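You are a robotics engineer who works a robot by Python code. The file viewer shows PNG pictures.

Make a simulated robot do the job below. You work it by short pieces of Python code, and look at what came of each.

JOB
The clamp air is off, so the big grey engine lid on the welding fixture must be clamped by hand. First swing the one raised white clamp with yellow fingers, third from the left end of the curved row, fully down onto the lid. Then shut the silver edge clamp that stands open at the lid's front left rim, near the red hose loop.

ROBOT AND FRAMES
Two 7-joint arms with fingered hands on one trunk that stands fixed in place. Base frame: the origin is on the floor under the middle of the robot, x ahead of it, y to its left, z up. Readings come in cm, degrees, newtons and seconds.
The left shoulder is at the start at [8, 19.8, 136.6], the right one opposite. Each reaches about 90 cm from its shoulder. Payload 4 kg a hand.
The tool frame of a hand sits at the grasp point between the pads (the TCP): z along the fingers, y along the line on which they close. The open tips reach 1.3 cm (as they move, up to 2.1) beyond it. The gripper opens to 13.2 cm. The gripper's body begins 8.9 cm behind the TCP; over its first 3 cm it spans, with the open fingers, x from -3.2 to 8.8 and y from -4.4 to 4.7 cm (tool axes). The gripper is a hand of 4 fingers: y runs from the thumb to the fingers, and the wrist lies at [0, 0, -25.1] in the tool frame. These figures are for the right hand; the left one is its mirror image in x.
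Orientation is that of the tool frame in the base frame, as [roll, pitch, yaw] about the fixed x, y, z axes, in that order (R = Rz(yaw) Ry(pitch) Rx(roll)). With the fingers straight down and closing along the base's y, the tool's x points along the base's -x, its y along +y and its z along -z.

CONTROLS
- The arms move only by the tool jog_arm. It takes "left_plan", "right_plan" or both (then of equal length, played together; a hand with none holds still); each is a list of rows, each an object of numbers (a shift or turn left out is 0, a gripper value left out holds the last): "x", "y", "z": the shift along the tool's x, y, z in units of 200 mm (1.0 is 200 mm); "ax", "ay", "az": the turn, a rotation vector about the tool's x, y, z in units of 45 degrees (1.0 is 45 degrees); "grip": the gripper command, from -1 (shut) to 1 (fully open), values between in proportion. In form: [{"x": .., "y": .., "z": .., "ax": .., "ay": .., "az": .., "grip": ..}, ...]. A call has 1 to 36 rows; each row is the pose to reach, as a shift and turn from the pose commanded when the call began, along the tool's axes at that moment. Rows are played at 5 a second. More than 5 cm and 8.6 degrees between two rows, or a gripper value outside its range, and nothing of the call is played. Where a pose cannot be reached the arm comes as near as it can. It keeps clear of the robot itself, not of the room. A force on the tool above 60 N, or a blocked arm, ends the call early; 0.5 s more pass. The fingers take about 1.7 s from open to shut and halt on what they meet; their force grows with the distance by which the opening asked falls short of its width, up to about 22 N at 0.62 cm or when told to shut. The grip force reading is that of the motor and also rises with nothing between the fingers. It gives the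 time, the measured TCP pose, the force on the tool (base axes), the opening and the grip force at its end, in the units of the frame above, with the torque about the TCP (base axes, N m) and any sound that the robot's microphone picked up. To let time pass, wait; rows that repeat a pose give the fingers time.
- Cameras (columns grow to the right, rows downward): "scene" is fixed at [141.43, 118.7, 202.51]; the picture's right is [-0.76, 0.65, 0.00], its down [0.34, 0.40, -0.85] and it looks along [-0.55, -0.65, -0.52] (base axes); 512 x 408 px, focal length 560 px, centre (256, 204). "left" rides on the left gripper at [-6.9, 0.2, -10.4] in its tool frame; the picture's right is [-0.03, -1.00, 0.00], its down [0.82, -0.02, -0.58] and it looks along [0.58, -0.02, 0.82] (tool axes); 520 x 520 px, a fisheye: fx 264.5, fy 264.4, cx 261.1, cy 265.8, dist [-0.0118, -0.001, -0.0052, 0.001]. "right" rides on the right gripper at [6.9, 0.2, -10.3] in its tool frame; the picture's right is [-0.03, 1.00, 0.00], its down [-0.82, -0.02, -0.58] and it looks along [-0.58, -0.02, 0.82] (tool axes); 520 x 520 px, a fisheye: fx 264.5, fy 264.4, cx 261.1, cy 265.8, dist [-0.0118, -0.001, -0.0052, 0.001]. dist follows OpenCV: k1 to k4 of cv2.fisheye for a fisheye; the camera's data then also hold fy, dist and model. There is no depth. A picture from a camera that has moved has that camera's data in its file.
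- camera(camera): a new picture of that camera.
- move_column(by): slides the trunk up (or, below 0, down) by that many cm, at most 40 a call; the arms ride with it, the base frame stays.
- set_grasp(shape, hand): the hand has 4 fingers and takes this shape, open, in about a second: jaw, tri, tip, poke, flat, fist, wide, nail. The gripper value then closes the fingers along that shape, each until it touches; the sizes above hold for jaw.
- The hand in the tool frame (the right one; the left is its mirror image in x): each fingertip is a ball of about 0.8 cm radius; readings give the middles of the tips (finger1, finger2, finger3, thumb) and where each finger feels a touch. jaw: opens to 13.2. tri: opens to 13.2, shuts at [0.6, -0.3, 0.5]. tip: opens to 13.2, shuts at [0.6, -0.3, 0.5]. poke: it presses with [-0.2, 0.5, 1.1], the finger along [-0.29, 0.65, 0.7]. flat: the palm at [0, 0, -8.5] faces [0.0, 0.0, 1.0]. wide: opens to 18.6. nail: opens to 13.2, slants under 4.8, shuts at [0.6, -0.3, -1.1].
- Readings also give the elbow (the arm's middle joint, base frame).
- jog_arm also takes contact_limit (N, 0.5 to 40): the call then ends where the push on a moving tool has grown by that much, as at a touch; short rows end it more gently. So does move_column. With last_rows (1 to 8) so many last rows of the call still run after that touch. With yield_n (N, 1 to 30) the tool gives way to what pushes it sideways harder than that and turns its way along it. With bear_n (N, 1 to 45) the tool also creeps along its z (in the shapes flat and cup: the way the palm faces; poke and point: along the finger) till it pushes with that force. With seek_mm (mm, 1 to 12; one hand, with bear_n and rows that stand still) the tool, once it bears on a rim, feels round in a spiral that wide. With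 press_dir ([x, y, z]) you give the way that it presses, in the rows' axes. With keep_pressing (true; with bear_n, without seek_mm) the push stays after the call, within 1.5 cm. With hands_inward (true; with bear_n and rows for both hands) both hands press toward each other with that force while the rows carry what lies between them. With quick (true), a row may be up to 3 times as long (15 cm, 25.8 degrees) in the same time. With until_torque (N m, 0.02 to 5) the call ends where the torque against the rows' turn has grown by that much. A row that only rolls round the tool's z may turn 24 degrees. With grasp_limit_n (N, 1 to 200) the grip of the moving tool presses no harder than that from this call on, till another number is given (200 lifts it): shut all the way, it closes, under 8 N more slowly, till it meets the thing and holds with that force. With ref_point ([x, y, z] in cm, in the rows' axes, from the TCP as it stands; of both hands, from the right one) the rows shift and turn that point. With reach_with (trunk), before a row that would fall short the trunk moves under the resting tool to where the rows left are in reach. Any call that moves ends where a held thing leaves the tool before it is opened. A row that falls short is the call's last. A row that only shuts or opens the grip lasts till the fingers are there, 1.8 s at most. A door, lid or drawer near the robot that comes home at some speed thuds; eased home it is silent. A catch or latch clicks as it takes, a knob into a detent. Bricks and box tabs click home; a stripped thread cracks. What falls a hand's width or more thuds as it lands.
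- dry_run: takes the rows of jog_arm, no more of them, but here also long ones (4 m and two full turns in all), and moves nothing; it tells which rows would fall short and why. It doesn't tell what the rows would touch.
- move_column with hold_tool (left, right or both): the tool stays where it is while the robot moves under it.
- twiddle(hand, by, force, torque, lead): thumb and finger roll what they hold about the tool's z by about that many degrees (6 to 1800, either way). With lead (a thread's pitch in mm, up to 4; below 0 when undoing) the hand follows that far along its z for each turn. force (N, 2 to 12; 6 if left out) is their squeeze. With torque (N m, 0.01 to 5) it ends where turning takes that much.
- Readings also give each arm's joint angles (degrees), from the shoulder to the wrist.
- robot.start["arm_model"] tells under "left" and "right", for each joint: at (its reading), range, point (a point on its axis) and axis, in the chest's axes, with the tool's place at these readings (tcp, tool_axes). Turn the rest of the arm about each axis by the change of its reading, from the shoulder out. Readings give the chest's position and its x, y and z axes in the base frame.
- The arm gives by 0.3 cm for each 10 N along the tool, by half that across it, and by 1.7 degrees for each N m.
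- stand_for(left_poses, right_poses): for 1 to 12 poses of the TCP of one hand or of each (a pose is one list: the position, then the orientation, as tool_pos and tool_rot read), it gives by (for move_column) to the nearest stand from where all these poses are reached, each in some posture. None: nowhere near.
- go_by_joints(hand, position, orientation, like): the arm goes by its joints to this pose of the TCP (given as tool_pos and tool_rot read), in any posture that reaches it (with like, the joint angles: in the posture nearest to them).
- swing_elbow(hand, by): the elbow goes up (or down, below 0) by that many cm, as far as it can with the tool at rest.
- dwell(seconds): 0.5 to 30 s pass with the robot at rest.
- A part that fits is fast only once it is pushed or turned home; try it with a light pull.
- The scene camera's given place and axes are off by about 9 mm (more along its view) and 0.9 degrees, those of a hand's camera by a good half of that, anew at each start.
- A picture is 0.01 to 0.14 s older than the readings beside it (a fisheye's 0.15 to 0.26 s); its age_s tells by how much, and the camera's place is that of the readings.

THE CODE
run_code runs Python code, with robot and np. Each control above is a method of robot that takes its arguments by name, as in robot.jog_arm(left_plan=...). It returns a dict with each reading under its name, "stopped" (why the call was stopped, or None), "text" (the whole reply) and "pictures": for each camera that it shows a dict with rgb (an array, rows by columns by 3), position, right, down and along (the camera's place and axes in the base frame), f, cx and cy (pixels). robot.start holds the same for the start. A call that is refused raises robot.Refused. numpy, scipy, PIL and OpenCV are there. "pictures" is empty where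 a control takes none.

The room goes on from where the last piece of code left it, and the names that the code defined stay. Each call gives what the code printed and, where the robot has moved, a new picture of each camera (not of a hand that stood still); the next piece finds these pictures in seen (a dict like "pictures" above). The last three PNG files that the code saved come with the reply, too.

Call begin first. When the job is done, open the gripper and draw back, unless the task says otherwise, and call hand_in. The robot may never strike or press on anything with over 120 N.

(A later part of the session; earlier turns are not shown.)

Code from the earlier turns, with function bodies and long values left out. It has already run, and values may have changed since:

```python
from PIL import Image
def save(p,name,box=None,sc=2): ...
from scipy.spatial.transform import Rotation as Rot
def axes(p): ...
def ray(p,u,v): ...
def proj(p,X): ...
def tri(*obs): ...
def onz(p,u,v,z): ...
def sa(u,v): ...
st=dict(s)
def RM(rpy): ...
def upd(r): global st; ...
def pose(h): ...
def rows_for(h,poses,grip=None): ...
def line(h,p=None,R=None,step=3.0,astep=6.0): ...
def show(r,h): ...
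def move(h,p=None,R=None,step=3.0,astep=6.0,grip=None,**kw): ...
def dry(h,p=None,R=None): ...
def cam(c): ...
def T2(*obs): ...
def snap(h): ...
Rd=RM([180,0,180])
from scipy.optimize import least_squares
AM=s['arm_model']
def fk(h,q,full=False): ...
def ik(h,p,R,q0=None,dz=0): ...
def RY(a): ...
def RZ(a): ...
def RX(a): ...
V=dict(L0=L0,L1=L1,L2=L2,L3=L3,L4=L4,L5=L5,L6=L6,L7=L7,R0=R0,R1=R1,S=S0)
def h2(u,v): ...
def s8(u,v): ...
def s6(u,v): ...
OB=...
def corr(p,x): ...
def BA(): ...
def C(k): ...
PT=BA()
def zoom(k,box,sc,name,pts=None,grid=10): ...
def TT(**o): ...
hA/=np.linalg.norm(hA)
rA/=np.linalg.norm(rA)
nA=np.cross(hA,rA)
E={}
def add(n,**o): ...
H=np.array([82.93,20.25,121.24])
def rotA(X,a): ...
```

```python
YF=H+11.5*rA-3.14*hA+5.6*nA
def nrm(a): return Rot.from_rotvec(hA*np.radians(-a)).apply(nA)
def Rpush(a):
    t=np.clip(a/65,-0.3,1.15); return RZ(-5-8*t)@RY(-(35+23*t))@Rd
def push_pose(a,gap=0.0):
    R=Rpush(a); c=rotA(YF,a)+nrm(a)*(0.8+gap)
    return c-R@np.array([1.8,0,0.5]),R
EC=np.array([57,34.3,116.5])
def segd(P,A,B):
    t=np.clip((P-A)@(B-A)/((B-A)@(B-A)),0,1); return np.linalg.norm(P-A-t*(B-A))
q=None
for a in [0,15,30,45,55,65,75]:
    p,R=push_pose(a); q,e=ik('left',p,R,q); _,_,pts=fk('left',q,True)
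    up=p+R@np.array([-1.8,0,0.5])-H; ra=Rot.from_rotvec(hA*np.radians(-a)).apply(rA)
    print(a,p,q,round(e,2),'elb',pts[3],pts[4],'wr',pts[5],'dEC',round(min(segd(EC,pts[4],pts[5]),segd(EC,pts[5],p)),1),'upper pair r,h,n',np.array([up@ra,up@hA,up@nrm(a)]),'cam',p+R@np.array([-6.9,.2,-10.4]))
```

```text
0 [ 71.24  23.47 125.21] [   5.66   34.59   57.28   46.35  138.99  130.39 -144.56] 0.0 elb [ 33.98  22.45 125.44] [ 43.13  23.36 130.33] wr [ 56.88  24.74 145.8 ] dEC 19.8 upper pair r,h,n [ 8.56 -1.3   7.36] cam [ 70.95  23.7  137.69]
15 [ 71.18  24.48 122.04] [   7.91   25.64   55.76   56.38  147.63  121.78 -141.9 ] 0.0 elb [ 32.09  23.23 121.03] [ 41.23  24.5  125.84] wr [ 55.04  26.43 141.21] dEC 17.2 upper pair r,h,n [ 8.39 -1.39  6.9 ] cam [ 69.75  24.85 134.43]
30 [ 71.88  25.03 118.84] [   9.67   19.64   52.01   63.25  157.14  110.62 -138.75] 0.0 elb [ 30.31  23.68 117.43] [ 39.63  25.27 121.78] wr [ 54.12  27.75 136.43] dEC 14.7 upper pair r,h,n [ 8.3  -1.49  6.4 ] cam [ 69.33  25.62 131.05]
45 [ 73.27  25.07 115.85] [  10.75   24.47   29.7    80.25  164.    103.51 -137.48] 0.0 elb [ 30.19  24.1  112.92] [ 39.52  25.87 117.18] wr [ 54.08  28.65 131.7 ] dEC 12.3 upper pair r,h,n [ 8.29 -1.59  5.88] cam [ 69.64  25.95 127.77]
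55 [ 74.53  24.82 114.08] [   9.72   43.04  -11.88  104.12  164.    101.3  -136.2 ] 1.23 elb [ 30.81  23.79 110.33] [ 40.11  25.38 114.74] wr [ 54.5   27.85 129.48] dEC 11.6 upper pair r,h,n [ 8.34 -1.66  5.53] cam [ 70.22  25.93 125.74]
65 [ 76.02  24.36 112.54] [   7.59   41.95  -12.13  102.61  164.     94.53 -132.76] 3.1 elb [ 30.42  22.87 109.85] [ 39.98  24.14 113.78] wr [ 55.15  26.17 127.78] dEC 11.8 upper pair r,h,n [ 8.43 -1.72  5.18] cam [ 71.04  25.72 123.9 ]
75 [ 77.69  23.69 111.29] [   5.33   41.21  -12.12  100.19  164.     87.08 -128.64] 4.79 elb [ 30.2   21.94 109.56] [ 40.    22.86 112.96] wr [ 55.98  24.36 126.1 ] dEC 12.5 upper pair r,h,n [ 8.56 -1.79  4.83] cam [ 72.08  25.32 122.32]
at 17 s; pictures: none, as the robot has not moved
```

```python
rg=np.array(AM['left']['range'])
def ikm(h,p,R,q0,dz=0,w=0.02):
    rg=np.array(AM[h]['range']); q0=np.clip(np.array(q0,float),rg[:,0]+.5,rg[:,1]-.5)
    def f(q):
        pp,RR=fk(h,q); pp=pp+[0,0,dz]
        m=np.minimum(q-rg[:,0],rg[:,1]-q)
        return np.r_[pp-p,Rot.from_matrix(RR.T@R).as_rotvec(degrees=True)*0.5,(q-q0)*0.001,np.maximum(0,15-m)*w]
    o=least_squares(f,q0,bounds=(rg[:,0],rg[:,1]),max_nfev=60)
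    return o.x,np.linalg.norm(o.fun[:6]),np.minimum(o.x-rg[:,0],rg[:,1]-o.x).min()
for dz in (6,0,-8):
  for (p0,p1) in [(35,58),(25,45),(35,45),(20,35)]:
    for az in (-13,0):
        q=st['left_joint angles']; out=[]
        for a in (0,35,65,75):
            R=RZ(az)@RY(-(p0+(p1-p0)*a/65))@Rd; p=rotA(YF,a)+nrm(a)*.8-R@np.array([1.8,0,.5])
            q,e,m=ikm('left',p,R,q,dz); out.append((round(float(e),1),round(float(m))))
        print(dz,p0,p1,az,out,q)
```

```text
6 35 58 -13 [(0.0, 15), (0.0, 1), (4.5, 0), (5.7, 0)] [   3.51   36.15  -12.01   96.58  164.     75.71 -122.24]
6 35 58 0 [(0.0, 24), (0.0, 13), (0.1, 0), (0.9, 0)] [   3.58   33.76  -11.59   94.87  164.     65.76 -110.73]
6 25 45 -13 [(0.0, 18), (0.0, 13), (1.0, 0), (2.3, 0)] [   6.32   44.83  -11.94   87.23  164.     90.12 -132.83]
6 25 45 0 [(0.0, 30), (0.0, 16), (0.0, 8), (0.0, 5)] [   4.35   42.53  -11.     87.45  159.02   84.29 -118.37]
6 35 45 -13 [(0.0, 15), (0.0, 9), (1.0, 0), (1.9, 0)] [   6.56   45.86  -11.91   85.76  164.     91.27 -133.74]
6 35 45 0 [(0.0, 24), (0.0, 15), (0.0, 8), (0.0, 6)] [   4.31   43.7   -11.01   86.28  158.15   86.22 -119.04]
6 20 35 -13 [(0.0, 16), (0.0, 15), (0.0, 5), (0.0, 1)] [   7.26   52.44  -11.04   74.91  162.67   97.16 -137.87]
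6 20 35 0 [(0.0, 29), (0.0, 21), (0.0, 13), (0.0, 11)] [   4.06   49.58   -7.83   75.67  153.36   96.14 -122.77]
0 35 58 -13 [(0.0, 19), (0.0, 7), (3.1, 0), (4.4, 0)] [   5.23   40.77  -12.    100.19  164.     85.86 -127.35]
0 35 58 0 [(0.0, 29), (0.0, 15), (0.0, 4), (0.0, 1)] [   4.68   37.57  -11.02   99.17  163.2    75.91 -115.52]
0 25 45 -13 [(0.0, 15), (0.0, 15), (0.0, 2), (0.9, 0)] [   7.8    49.27  -11.76   89.36  164.     98.05 -136.42]
0 25 45 0 [(0.0, 26), (0.0, 21), (0.0, 13), (0.0, 9)] [   4.35   46.1    -8.64   89.79  154.66   94.94 -122.13]
0 35 45 -13 [(0.0, 19), (0.0, 14), (0.0, 2), (0.5, 0)] [   8.02   50.25  -11.61   87.7   164.     99.04 -137.22]
0 35 45 0 [(0.0, 29), (0.0, 17), (0.0, 12), (0.0, 10)] [   4.31   47.02   -8.1    88.19  153.75   96.79 -122.88]
0 20 35 -13 [(0.0, 15), (0.0, 17), (0.0, 10), (0.0, 6)] [   7.26   57.15  -11.01   77.66  157.97  107.12 -140.85]
0 20 35 0 [(0.0, 23), (0.0, 26), (0.0, 15), (0.0, 14)] [   4.06   44.28   13.81   65.06  149.9   103.84 -125.97]
-8 35 58 -13 [(0.0, 16), (0.0, 13), (1.3, 0), (2.7, 0)] [   7.31   48.23  -11.95  101.98  164.     96.88 -132.23]
-8 35 58 0 [(0.0, 26), (0.0, 18), (0.0, 10), (0.0, 6)] [   4.69   44.99  -10.42  102.33  157.65   90.   -119.89]
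-8 25 45 -13 [(0.0, 14), (0.0, 15), (0.0, 8), (0.0, 3)] [   8.68   56.7   -11.02   89.73  160.99  108.76 -139.96]
-8 25 45 0 [(0.0, 20), (0.0, 27), (0.0, 15), (0.0, 14)] [   4.36   42.46   15.71   76.77  150.01  105.26 -126.32]
-8 35 45 -13 [(0.0, 16), (0.0, 15), (0.0, 8), (0.0, 4)] [   8.48   57.88  -11.02   88.26  159.62  110.42 -140.73]
-8 35 45 0 [(0.0, 26), (0.0, 23), (0.0, 15), (0.0, 14)] [   4.31   41.29   21.04   71.45  149.64  105.79 -126.6 ]
-8 20 35 -13 [(0.0, 11), (0.0, 16), (0.0, 14), (0.0, 12)] [   7.27   62.29   -4.97   74.54  152.11  118.51 -145.11]
-8 20 35 0 [(0.0, 18), (0.0, 27), (0.0, 20), (0.0, 17)] [   4.06   44.68   33.5    49.24  147.01  109.78 -128.66]
at 17 s; pictures: none, as the robot has not moved
```

```python
def Rpush(a):
    t=np.clip(a/65,-0.3,1.15); return RZ(-2)@RY(-(35+12*t))@Rd
r=upd(robot.jog_arm(left_plan=[dict(grip=-1)])); show(r,'left'); print(r['left_fingertips'],r['left_grasp_force'])
p,R=push_pose(0,4.0); print(p)
r=move('left',p+[0,0,3],R)
r=move('left',p,R,step=1.5,contact_limit=6)
V['L8']=snap('left'); V['R2']=snap('right')
ft=lambda h:[pose(h)[0]+pose(h)[1]@np.array(f) for f in st[h+'_fingertips']]
pts={'YF':YF,**{f't{i}':x for i,x in enumerate(ft('left'))}}
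zoom('L8',(110,60,410,360),3.5,'a.png',pts,20); zoom('R2',(250,200,450,400),5,'b.png',pts,20)
V['S1']=cam('scene'); zoom('S1',(140,130,320,300),6,'c.png',pts,20)
```

```text
left t 22.7 stop None pos [65.94, 30.18, 133.79] rot [-179.7, 40.0, -179.5] F [-0.1, 0.7, 0.0] T [0.02, 0.01, 0.0] open 0.01 elbow [31.29, 25.74, 128.42] J [13.9, 32.2, 71.5, 47.0, 132.4, 144.1, -154.1]
[[-1.77, 0.55, 0.44], [1.85, 0.49, 0.56], [1.85, -0.47, 0.45], [-1.81, -0.47, 0.51]] 21.9
[ 69.89  23.15 128.95]
left t 23.8 stop None pos [69.87, 23.1, 131.98] rot [179.6, 35.1, 177.9] F [0.3, -0.2, -0.1] T [-0.02, -0.01, 0.0] open 0.01 elbow [34.34, 21.48, 129.92] J [4.3, 40.4, 63.9, 40.2, 128.7, 141.0, -148.8]
left t 25.5 stop None pos [69.79, 23.05, 128.78] rot [-179.8, 34.8, 177.8] F [-0.1, 0.5, 0.0] T [0.0, 0.0, 0.0] open 0.01 elbow [33.91, 21.55, 127.19] J [4.6, 35.4, 63.1, 44.5, 131.3, 138.4, -147.1]
at 27 s; pictures: scene, left, a.png, b.png, c.png
```

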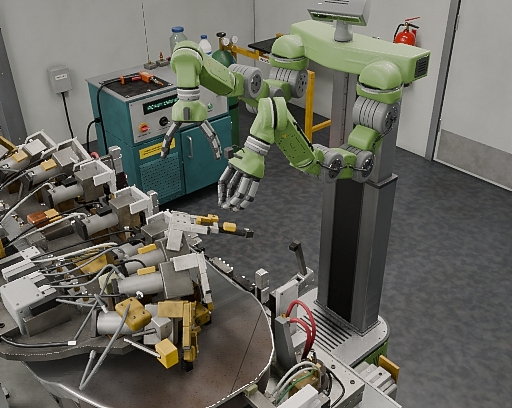

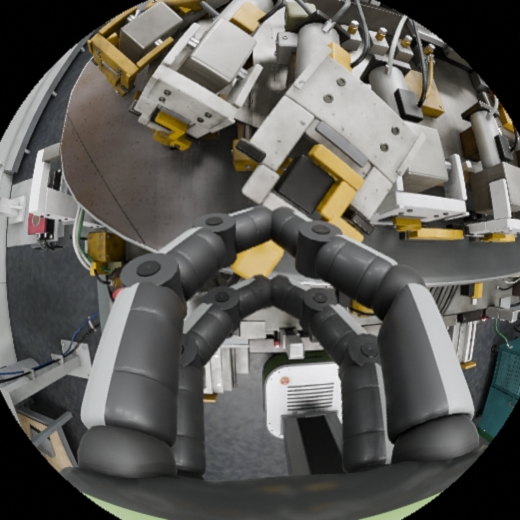

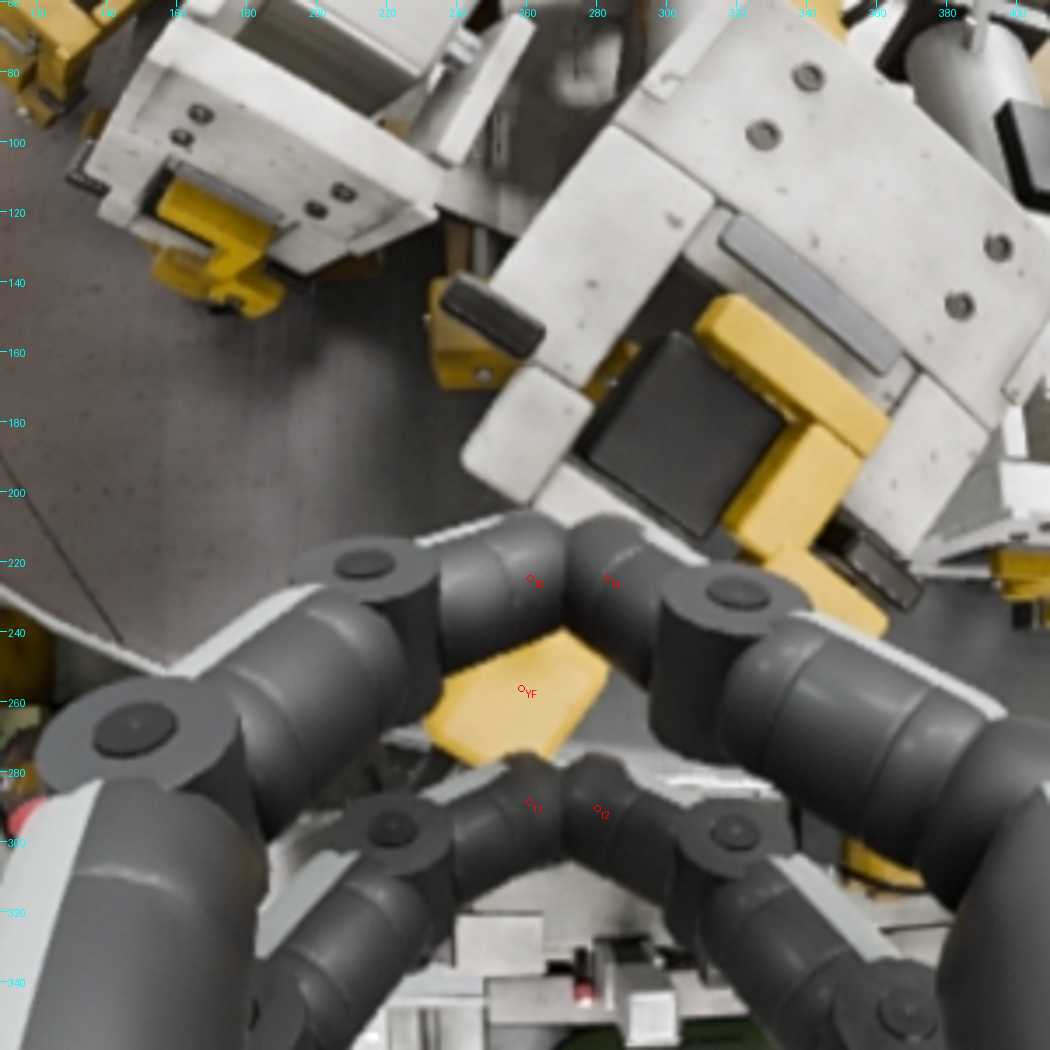

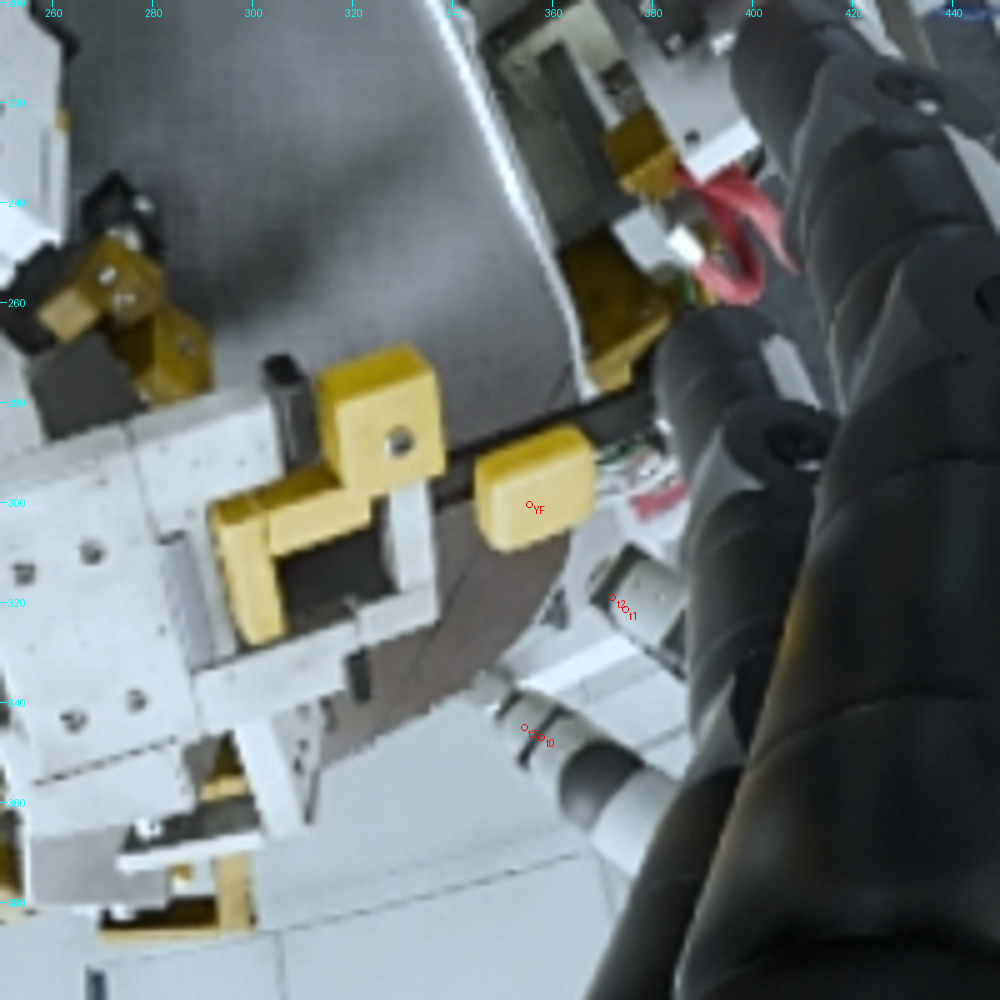

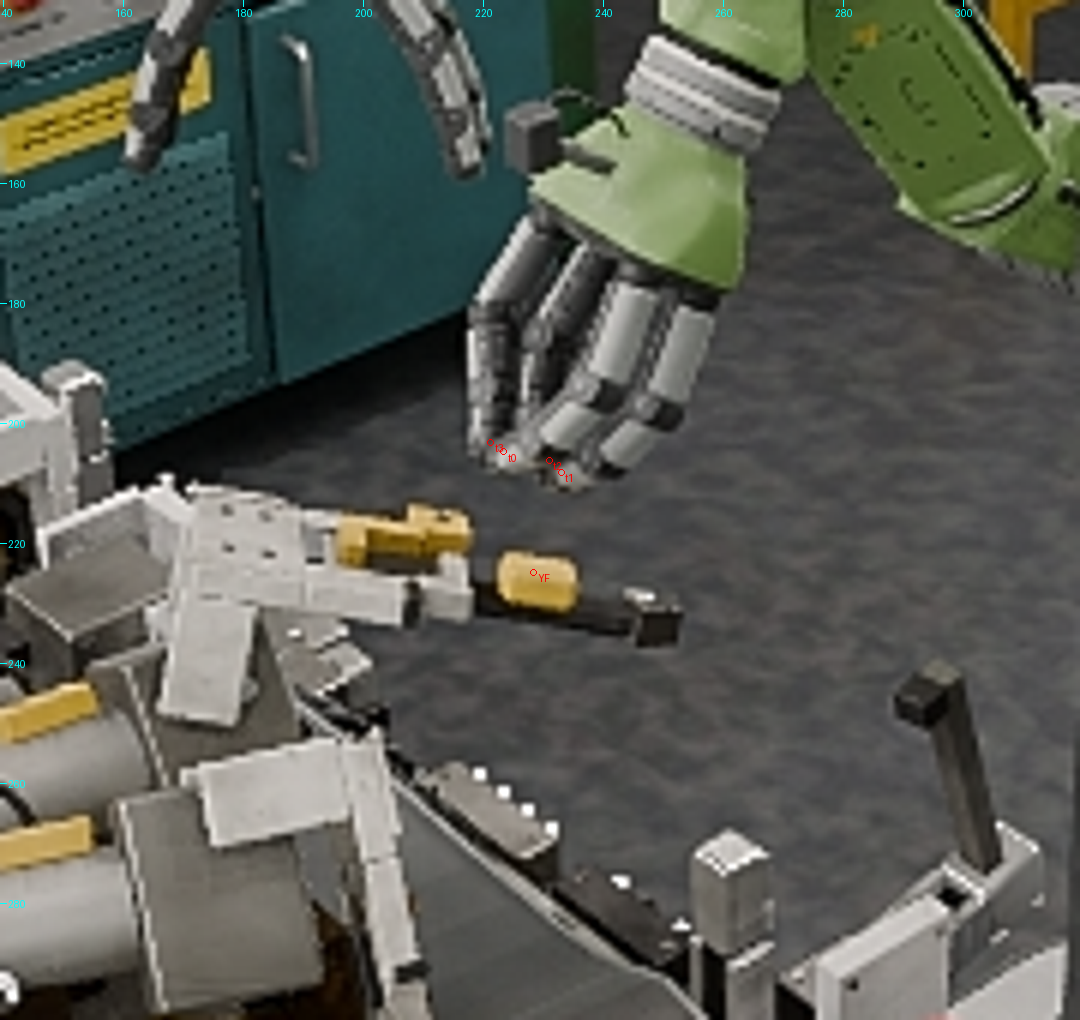

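```python
def play(h,poses,grip=None,**kw):
    r=upd(robot.jog_arm(**{h+'_plan':rows_for(h,poses,grip)},**kw)); show(r,h)
    extra=[l for l in r['text'].split('\n') if not any(l.startswith(x) for x in('time','left_','right_','trunk','chest','left joints','right joints')) or 'touch' in l]
    if extra: print('  ',extra)
    return r
poses=[push_pose(0,g) for g in (3,2,1.3,0.8,0.4,0)]+[push_pose(a) for a in np.arange(2.5,15.1,2.5)]
r=play('left',poses,contact_limit=15)
def look(tag,pts=None):
    V['L'+tag]=snap('left'); V['R'+tag]=snap('right'); V['S'+tag]=cam('scene')
    show(st,'left')
def clamp_pts(a):
    return {k:rotA(v,a) for k,v in dict(A1=PT['A1'],A2=PT['A2'],A3=PT['A3'],A4=PT['A4'],Y=PT['Y'],blk=PT['blk'],YF=YF).items()}
look('a')
pts=clamp_pts(15)
zoom('La',(110,60,450,360),3,'a.png',pts,20); zoom('Ra',(220,200,420,400),5,'b.png',pts,20); zoom('Sa',(140,150,320,320),6,'c.png',pts,20)
```

```text
left t 30.1 stop None pos [71.25, 24.36, 122.12] rot [-180.0, 37.8, 178.3] F [-1.4, -1.0, 1.0] T [-0.01, 0.04, 0.03] open 0.01 elbow [32.36, 22.43, 121.72] J [6.2, 26.9, 56.4, 55.3, 140.6, 125.8, -139.7]
left t 31.1 stop None pos [71.26, 24.36, 122.11] rot [179.9, 37.9, 178.1] F [-0.3, -0.2, 0.5] T [0.03, 0.02, 0.0] open 0.01 elbow [32.36, 22.43, 121.72] J [6.2, 26.8, 56.4, 55.4, 140.6, 125.7, -139.7]
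at 31 s; pictures: scene, left, a.png, b.png, c.png
```

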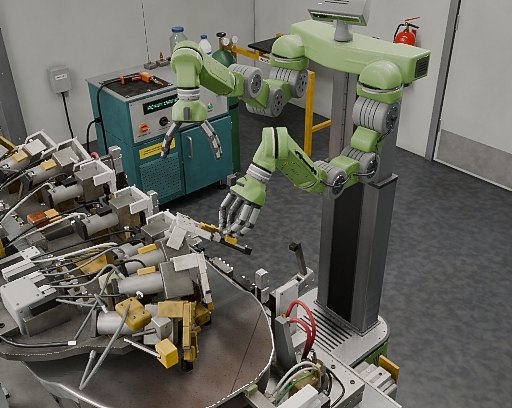

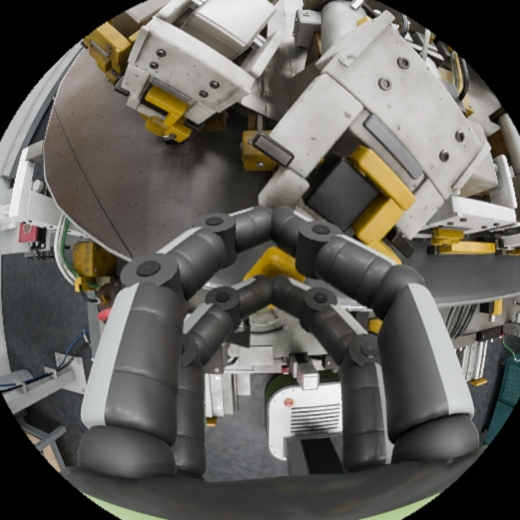

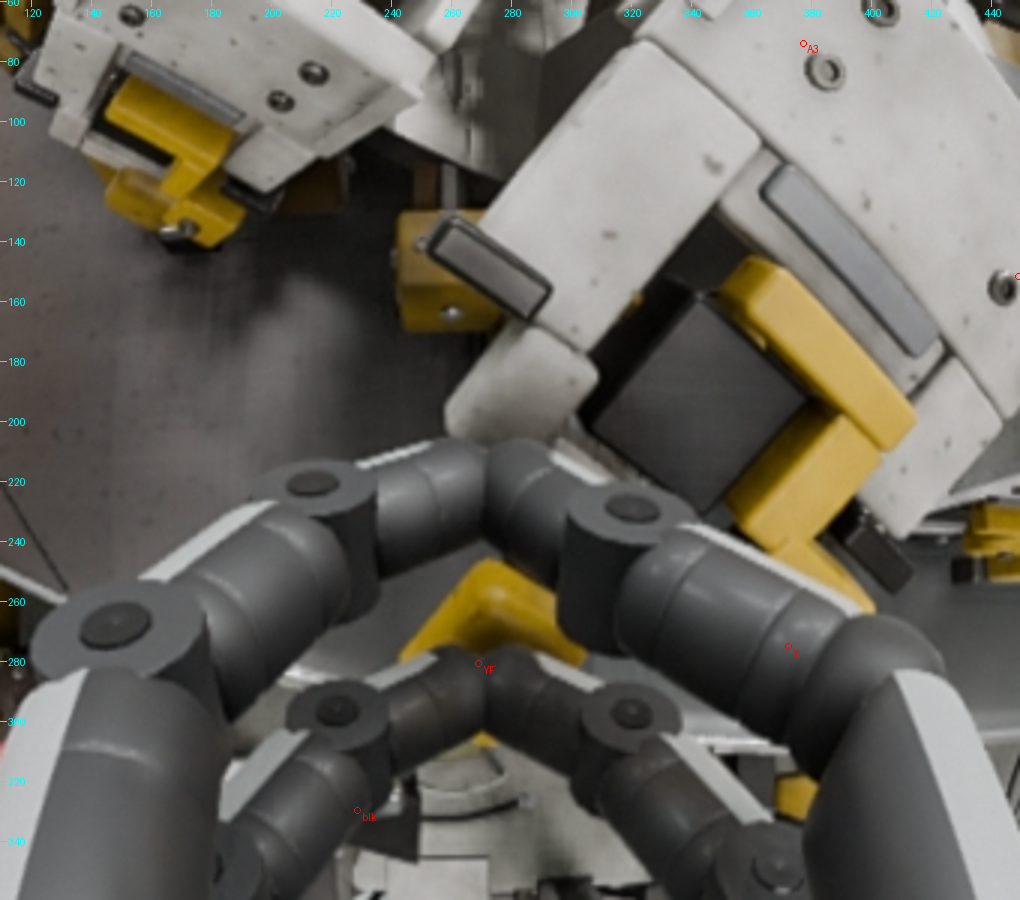

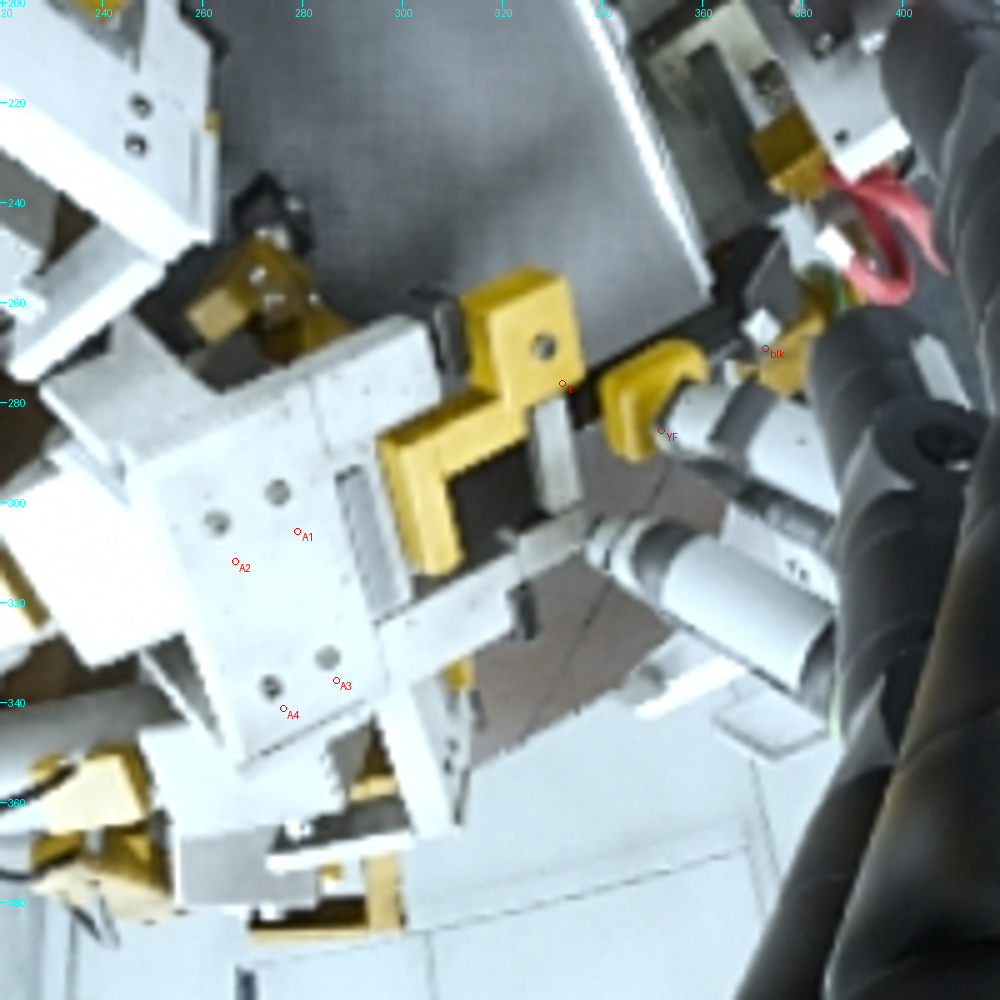

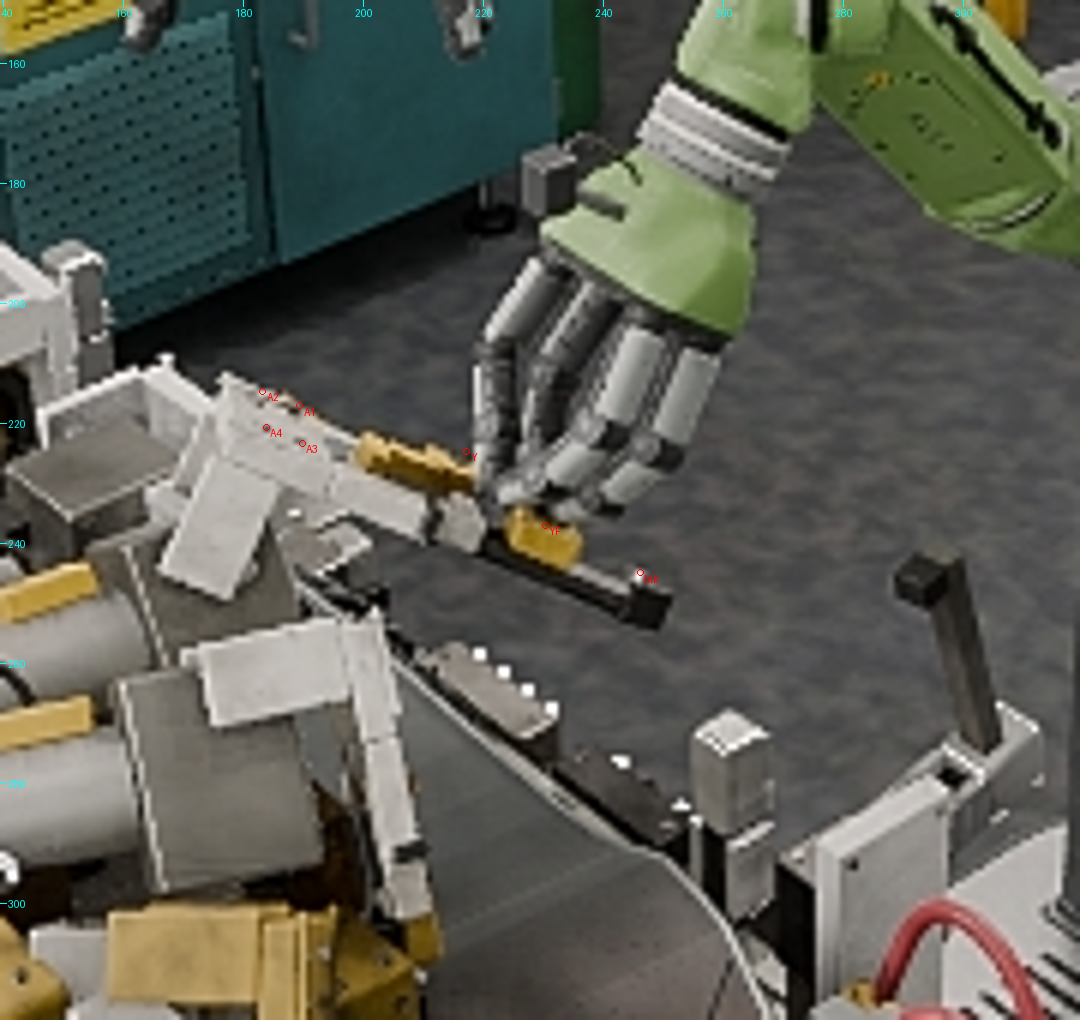

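```python
def z5(u,v,box,sc): return (box[0]+u/sc-.5,box[1]+v/sc-.5)
bL=(110,60);bR=(220,200);bS=(140,150)
o=dict(A1=dict(La=z5(1003,287,bL,3),Ra=z5(278,492,bR,5)),A3=dict(La=z5(824,72,bL,3),Ra=z5(327,658,bR,5)),A4=dict(La=z5(882,10,bL,3),Ra=z5(271,688,bR,5)),
 A2=dict(La=(459.5,135),Ra=z5(217,521,bR,5)),blk=dict(Ra=z5(762,325,bR,5),Sa=z5(640,583,bS,6)))
N={}
for n in o: N[n],e=TT(**o[n]); print(n,N[n],e,'was',PT[n],'pred',rotA(PT[n],15))
print('right cam now vs before',V['Ra']['position'],V['R1']['position'],V['R2']['position'])
# also check the L8 picture against the model
for n,uv in dict(A1=z5(959,305,bL,3.5),A2=z5(998,247,bL,3.5),A3=z5(763,134,bL,3.5),A4=z5(807,76,bL,3.5)).items(): print(n,uv,proj(C('L8'),PT[n]))
```

```text
A1 [ 76.93  15.18 123.18] [0.08 0.08] was [ 77.75  14.8  124.74] pred [ 76.7   15.63 124.18]
A3 [ 79.26  19.39 125.15] [0.01 0.01] was [ 80.44  19.04 126.12] pred [ 79.39  19.87 125.58]
A4 [ 80.35  18.37 125.95] [0.01 0.01] was [ 81.71  18.09 126.51] pred [ 80.46  18.92 126.35]
A2 [ 78.06  14.18 123.96] [0.09 0.09] was [ 79.1   13.83 125.09] pred [ 77.86  14.65 124.94]
blk [ 67.26  26.85 116.46] [0.03 0.03] was [ 66.57  26.17 121.45] pred [ 67.44  27.05 117.17]
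right cam now vs before [ 59.48  -4.12 142.97] [ 59.51  -4.08 142.96] [ 59.5   -4.12 142.96]
A1 (383.5, 146.64285714285714) [383.8  147.77]
A2 (394.64285714285717, 130.07142857142856) [394.45 131.06]
A3 (327.5, 97.78571428571428) [327.07  98.42]
A4 (340.07142857142856, 81.21428571428572) [339.81  82.49]
at 31 s; pictures: none, as the robot has not moved
```

```python
o['Y']=dict(Ra=z5(543,347,bR,5))
OBS={'a':o}
def fit_hinge(OBS,a0):
    keys=list(OBS)
    def unpack(z):
        ax=np.array([np.cos(z[0])*np.cos(z[1]),np.sin(z[0])*np.cos(z[1]),np.sin(z[1])])
        return ax,z[2:5]
    def f(z):
        ax,c=unpack(z); res=[]
        for i,k in enumerate(keys):
            Rr=Rot.from_rotvec(-ax*np.radians(z[5+i]))
            for n,ob in OBS[k].items():
                X=c+Rr.apply(PT[n]-c)
                for v,uv in ob.items(): res.append(proj(C(v),X)-uv)
        return np.r_[np.concatenate(res),(c-H)@ax]
    o=least_squares(f,np.r_[1.0,0.25,H,a0],loss='soft_l1')
    ax,c=unpack(o.x); print('axis',ax,'pt',c,'angles',o.x[5:],'rms',np.sqrt(np.mean(o.fun**2)),'max',abs(o.fun).max())
    return ax,c,o.x[5:]
ax,c,an=fit_hinge(OBS,[15])
def rotB(X,a): return c+Rot.from_rotvec(-ax*np.radians(a)).apply(np.array(X)-c)
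def nB(a): return Rot.from_rotvec(-ax*np.radians(a)).apply(nA)
for a in range(0,91,10): print(a,rotB(PT['blk'],a),rotB(YF,a),nB(a),Rot.from_rotvec(-ax*np.radians(a)).apply(hA))
```

```text
axis [0.16 0.98 0.13] pt [ 83.7   20.09 121.53] angles [15.73] rms 0.7995292112702653 max 1.5259159357021872
0 [ 66.57  26.17 121.45] [ 70.33  23.66 123.02] [-0.34 -0.1   0.94] [0.51 0.82 0.27]
10 [ 66.99  26.52 118.38] [ 70.37  23.97 120.63] [-0.49 -0.06  0.87] [0.48 0.81 0.33]
20 [ 67.94  26.77 115.42] [ 70.82  24.22 118.27] [-0.64 -0.03  0.77] [0.43 0.81 0.39]
30 [ 69.38  26.92 112.66] [ 71.66  24.39 116.02] [-0.76  0.01  0.65] [0.38 0.82 0.43]
40 [ 71.27  26.95 110.18] [ 72.89  24.47 113.95] [-0.86  0.04  0.51] [0.32 0.82 0.47]
50 [ 73.55  26.87 108.05] [ 74.44  24.47 112.11] [-0.93  0.08  0.36] [0.26 0.83 0.5 ]
60 [ 76.16  26.67 106.35] [ 76.29  24.38 110.56] [-0.98  0.11  0.19] [0.19 0.84 0.51]
70 [ 79.01  26.38 105.13] [ 78.37  24.21 109.35] [-0.99  0.13  0.02] [0.12 0.85 0.52]
80 [ 82.02  25.99 104.41] [ 80.62  23.96 108.52] [-0.98  0.15 -0.15] [0.06 0.86 0.51]
90 [ 85.1   25.52 104.23] [ 82.97  23.64 108.09] [-0.93  0.17 -0.32] [-0.01  0.87  0.49]
at 31 s; pictures: none, as the robot has not moved
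```

```python
def push_pose(a,gap=0.0):
    R=Rpush(a); cc=rotB(YF,a)+nB(a)*(0.8+gap)
    return cc-R@np.array([1.8,0,0.5]),R
print(push_pose(15.7)[0],pose('left')[0])
r=play('left',[push_pose(a) for a in np.arange(17,38.1,3)],contact_limit=15)
look('b')
def clamp_pts(a):
    return {k:rotB(v,a) for k,v in dict(A1=PT['A1'],A2=PT['A2'],A3=PT['A3'],A4=PT['A4'],Y=PT['Y'],blk=PT['blk'],YF=YF).items()}
pts=clamp_pts(38)
zoom('Lb',(150,20,500,360),3,'a.png',pts,20); zoom('Rb',(220,180,420,380),5,'b.png',pts,20); zoom('Sb',(140,150,320,320),6,'c.png',pts,20)
```

```text
[ 71.22  24.05 121.43] [ 71.26  24.36 122.11]
left t 34.0 stop None pos [72.79, 24.71, 116.42] rot [-179.8, 42.0, 178.0] F [-3.8, 1.2, 1.3] T [0.01, -0.06, 0.01] open 0.01 elbow [30.57, 22.6, 117.22] J [6.5, 21.1, 49.3, 62.4, 150.0, 110.7, -132.2]
left t 35.1 stop None pos [72.82, 24.68, 116.38] rot [-179.9, 42.0, 178.0] F [-1.2, 0.9, 1.2] T [0.03, 0.0, 0.02] open 0.01 elbow [30.57, 22.6, 117.22] J [6.5, 21.1, 49.3, 62.4, 149.9, 110.8, -132.3]
at 35 s; pictures: scene, left, a.png, b.png, c.png
```

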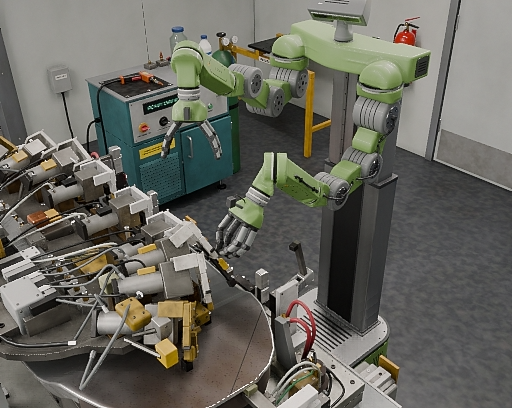

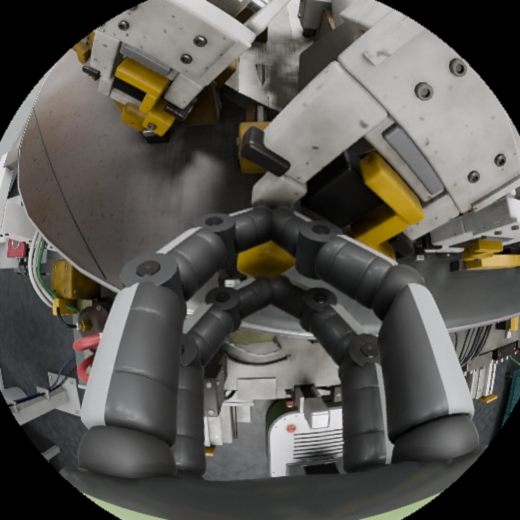

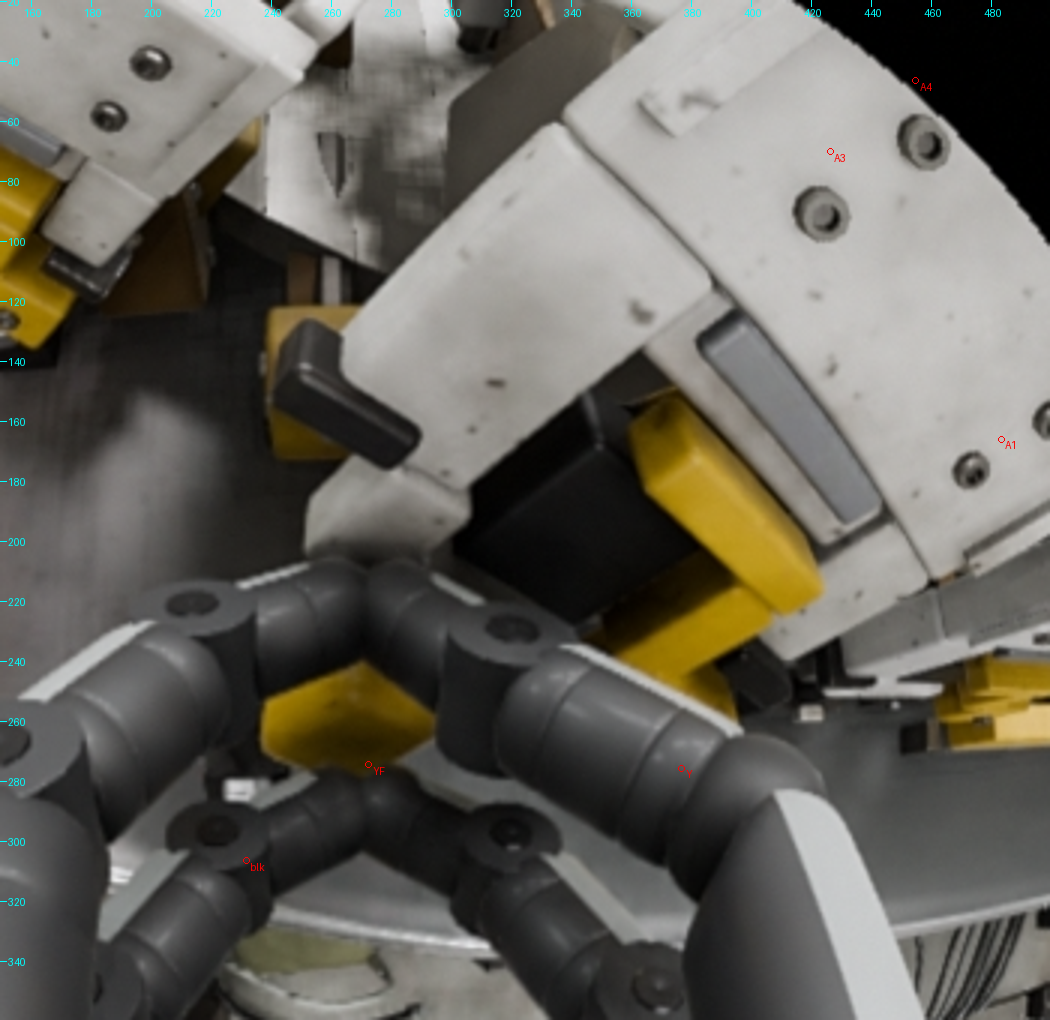

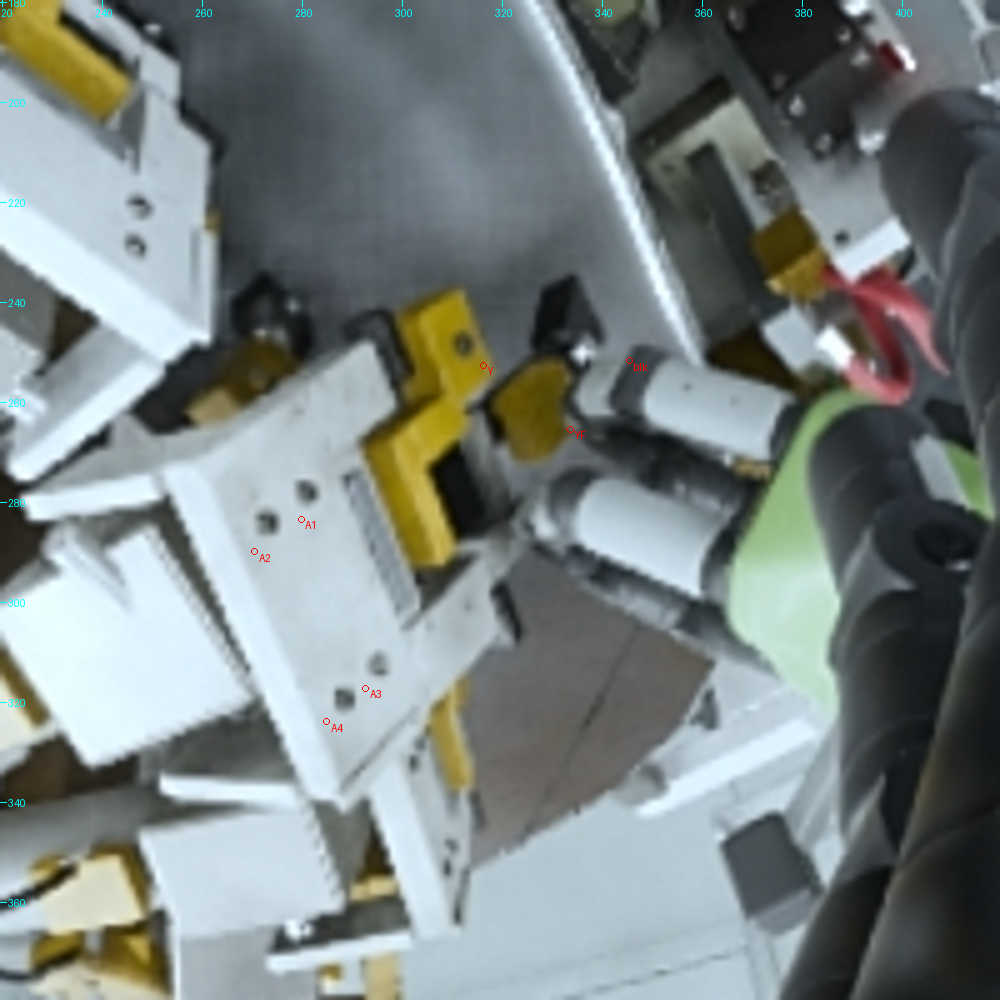

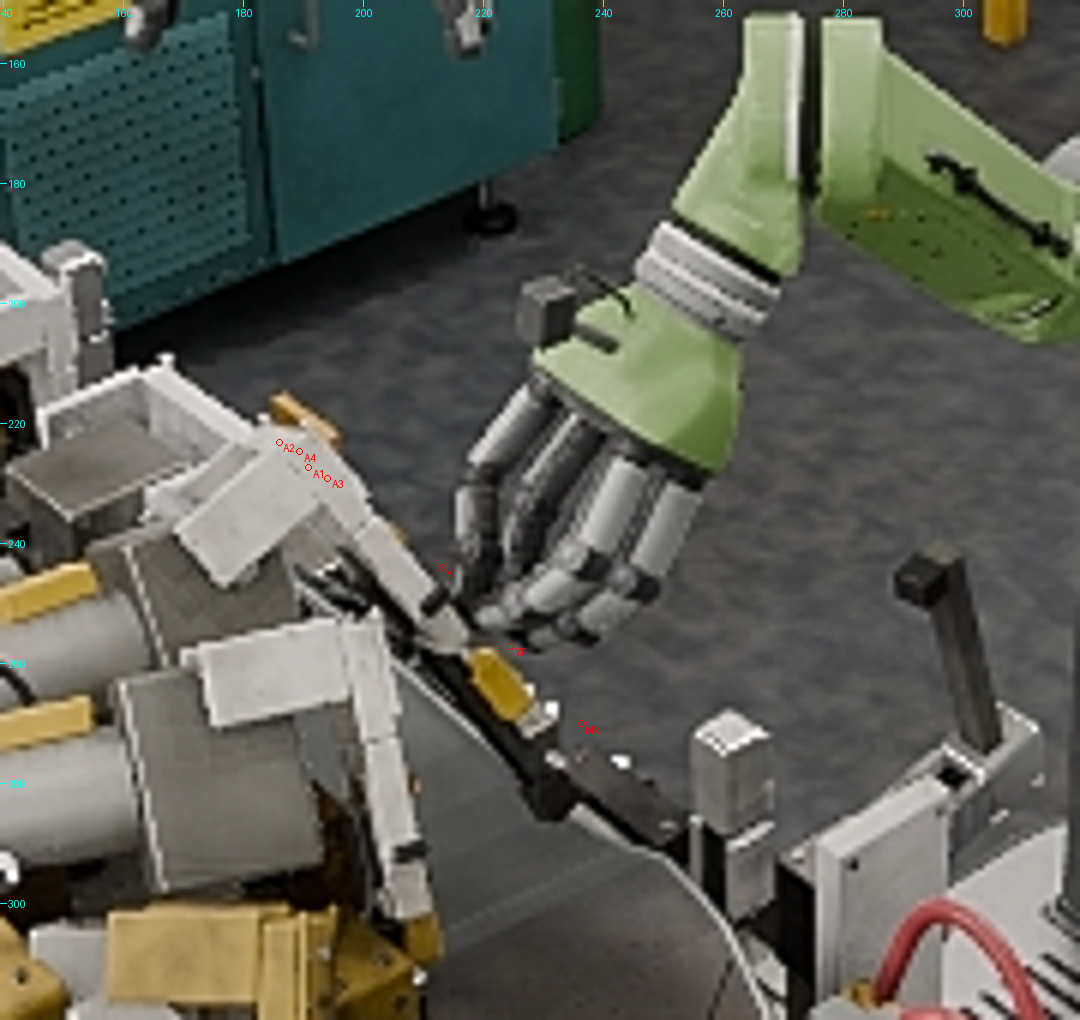

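```python
bL=(150,20);bR=(220,180);bS=(140,150)
OBS['b']=dict(A1=dict(Lb=z5(971,469,bL,3),Rb=z5(307,491,bR,5)),A2=dict(Rb=z5(267,522,bR,5),Lb=(499.5,160)),A3=dict(Lb=z5(821,214,bL,3),Rb=z5(378,664,bR,5)),A4=dict(Lb=z5(924,143,bL,3),Rb=z5(344,698,bR,5)),
 Y=dict(Rb=z5(463,344,bR,5)),blk=dict(Lb=z5(239,790,bL,3),Rb=z5(583,353,bR,5)))
ax,c,an=fit_hinge(OBS,[15,45])
for a in range(40,91,5): print(a,rotB(PT['blk'],a),rotB(YF,a),nB(a))
a=an[-1]
Rr=Rot.from_rotvec(-ax*np.radians(a))
for x in ft('left'):
    d=c+Rr.inv().apply(x-c)-H; print(np.array([d@rA,d@hA,d@nA]))
print(st['text'])
```

```text
axis [0.12 0.98 0.14] pt [ 83.14  20.21 121.32] angles [16.02 46.9 ] rms 1.0218513306931396 max 2.802076211143401
40 [ 70.99  27.12 110.6 ] [ 72.61  24.57 114.32] [-0.86  0.03  0.51]
45 [ 72.04  27.14 109.53] [ 73.3   24.61 113.4 ] [-0.9   0.04  0.43]
50 [ 73.17  27.13 108.55] [ 74.07  24.63 112.54] [-0.93  0.06  0.36]
55 [ 74.39  27.1  107.67] [ 74.91  24.64 111.75] [-0.96  0.07  0.27]
60 [ 75.68  27.04 106.9 ] [ 75.82  24.62 111.03] [-0.98  0.09  0.19]
65 [ 77.02  26.96 106.24] [ 76.78  24.59 110.4 ] [-0.99  0.1   0.1 ]
70 [ 78.42  26.86 105.71] [ 77.79  24.54 109.85] [-0.99  0.11  0.02]
75 [ 79.85  26.74 105.29] [ 78.85  24.47 109.39] [-0.99  0.12 -0.07]
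80 [ 81.32  26.6  105.  ] [ 79.93  24.38 109.02] [-0.98  0.13 -0.15]
85 [ 82.8   26.43 104.84] [ 81.05  24.28 108.75] [-0.96  0.14 -0.24]
90 [ 84.29  26.25 104.81] [ 82.18  24.16 108.58] [-0.93  0.15 -0.32]
[ 8.4  -0.31  6.53]
[11.04 -2.3   7.92]
[10.53 -3.05  7.98]
[ 7.85 -1.05  6.52]
time: 35.1
left_tool_pos: [72.82, 24.68, 116.38]
left_tool_rot: [-179.9, 42.0, 178.0]
left_contact_force: [-1.2, 0.9, 1.2]
left_mean force: [-2.15, 0.38, -0.01]
left_ft_torque: [0.03, 0.0, 0.02]
left_opening: 0.01
left_grasp_force: 22.0
left_shape: jaw
left_fingertips: [[-1.77, 0.55, 0.44], [1.81, 0.43, 0.52], [1.85, -0.47, 0.45], [-1.8, -0.37, 0.42]]
left_joint angles: [6.5, 21.1, 49.3, 62.4, 149.9, 110.8, -132.3]
left_elbow: [30.57, 22.6, 117.22]
right_tool_pos: [65.69, 1.9, 134.06]
right_tool_rot: [-180.0, 10.1, -135.0]
right_contact_force: [-0.1, 0.3, -0.4]
right_mean force: [-0.36, 0.14, -0.33]
right_ft_torque: [0.02, -0.02, 0.01]
right_opening: 13.21
right_grasp_force: 0.0
right_shape: jaw
right_fingertips: [[1.85, 7.44, 0.48], [-1.8, 7.37, 0.55], [-1.84, -7.35, 0.51], [1.76, -7.42, 0.51]]
right_joint angles: [-18.7, 84.9, 31.9, 8.2, 118.2, 155.7, -0.6]
right_elbow: [36.84, -10.16, 144.34]
trunk travel left (down, up): [-76.3, 7.7]
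chest position: [0.33, 0.22, 135.03]
chest axes: [[1.0, 0.0, -0.003], [0.0, 1.0, -0.0009], [0.003, 0.0009, 1.0]]
at 35 s; pictures: none, as the robot has not moved
```

```python
aN=an[-1]
tipU=np.array([-1.8,0,0.45])
U0=c+Rot.from_rotvec(ax*np.radians(aN)).apply(pose('left')[0]+pose('left')[1]@tipU-c)-0.3*rA
def Rpush2(a): return RZ(-2)@RY(-(42+7*(a-aN)/25))@Rd
def push2(a,gap=0):
    R=Rpush2(a); return rotB(U0,a)+nB(a)*gap-R@tipU,R
q=st['left_joint angles']
for a in (50,60,70,78):
    p,R=push2(a); q,e,m=ikm('left',p,R,q); print(a,p,q,e,m,'cam',p+R@np.array([-6.9,.2,-10.4]),'low tips',p+R@np.array([1.8,0,.5]))
r=play('left',[push2(a) for a in np.arange(48.5,62.1,1.5)],contact_limit=12)
look('c')
pts=clamp_pts(62)
zoom('Lc',(150,20,500,360),3,'a.png',pts,20); zoom('Rc',(220,180,420,380),5,'b.png',pts,20); zoom('Sc',(140,150,320,320),6,'c.png',pts,20)
```

```text
50 [ 73.17  24.54 116.1 ] [   6.22   26.19   38.     69.73  149.28  111.48 -132.21] 0.0003760703812778566 14.719777828439106 cam [ 71.16  24.81 128.42] low tips [ 72.19  24.57 114.51]
60 [ 74.19  24.62 114.58] [   6.33   36.74   10.4    88.49  150.42  109.94 -131.33] 0.0019715555678034066 13.5805063413207 cam [ 71.58  24.91 126.78] low tips [ 73.29  24.65 112.94]
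70 [ 75.44  24.64 113.24] [   6.33   44.05   -7.95   97.28  154.08  102.96 -128.21] 0.006986482536420623 9.92386326285191 cam [ 72.24  24.95 125.31] low tips [ 74.62  24.67 111.57]
78 [ 76.59  24.61 112.34] [   6.26   44.67  -11.02   96.88  157.31   96.18 -125.49] 0.011364968626762355 6.68820284348979 cam [ 72.92  24.94 124.26] low tips [ 75.84  24.64 110.63]
left t 37.5 stop None pos [74.37, 24.41, 114.43] rot [179.9, 46.2, 178.0] F [-2.3, 1.3, 0.9] T [0.0, -0.09, 0.0] open 0.01 elbow [30.21, 22.42, 114.96] J [6.3, 19.5, 45.1, 65.0, 155.0, 100.4, -127.4]
left t 38.5 stop None pos [74.4, 24.42, 114.4] rot [179.9, 46.2, 178.0] F [-3.2, 0.6, 1.7] T [-0.04, -0.04, -0.01] open 0.01 elbow [30.21, 22.42, 114.96] J [6.3, 19.5, 45.1, 65.0, 154.9, 100.4, -127.4]
at 39 s; pictures: scene, left, a.png, b.png, c.png
```

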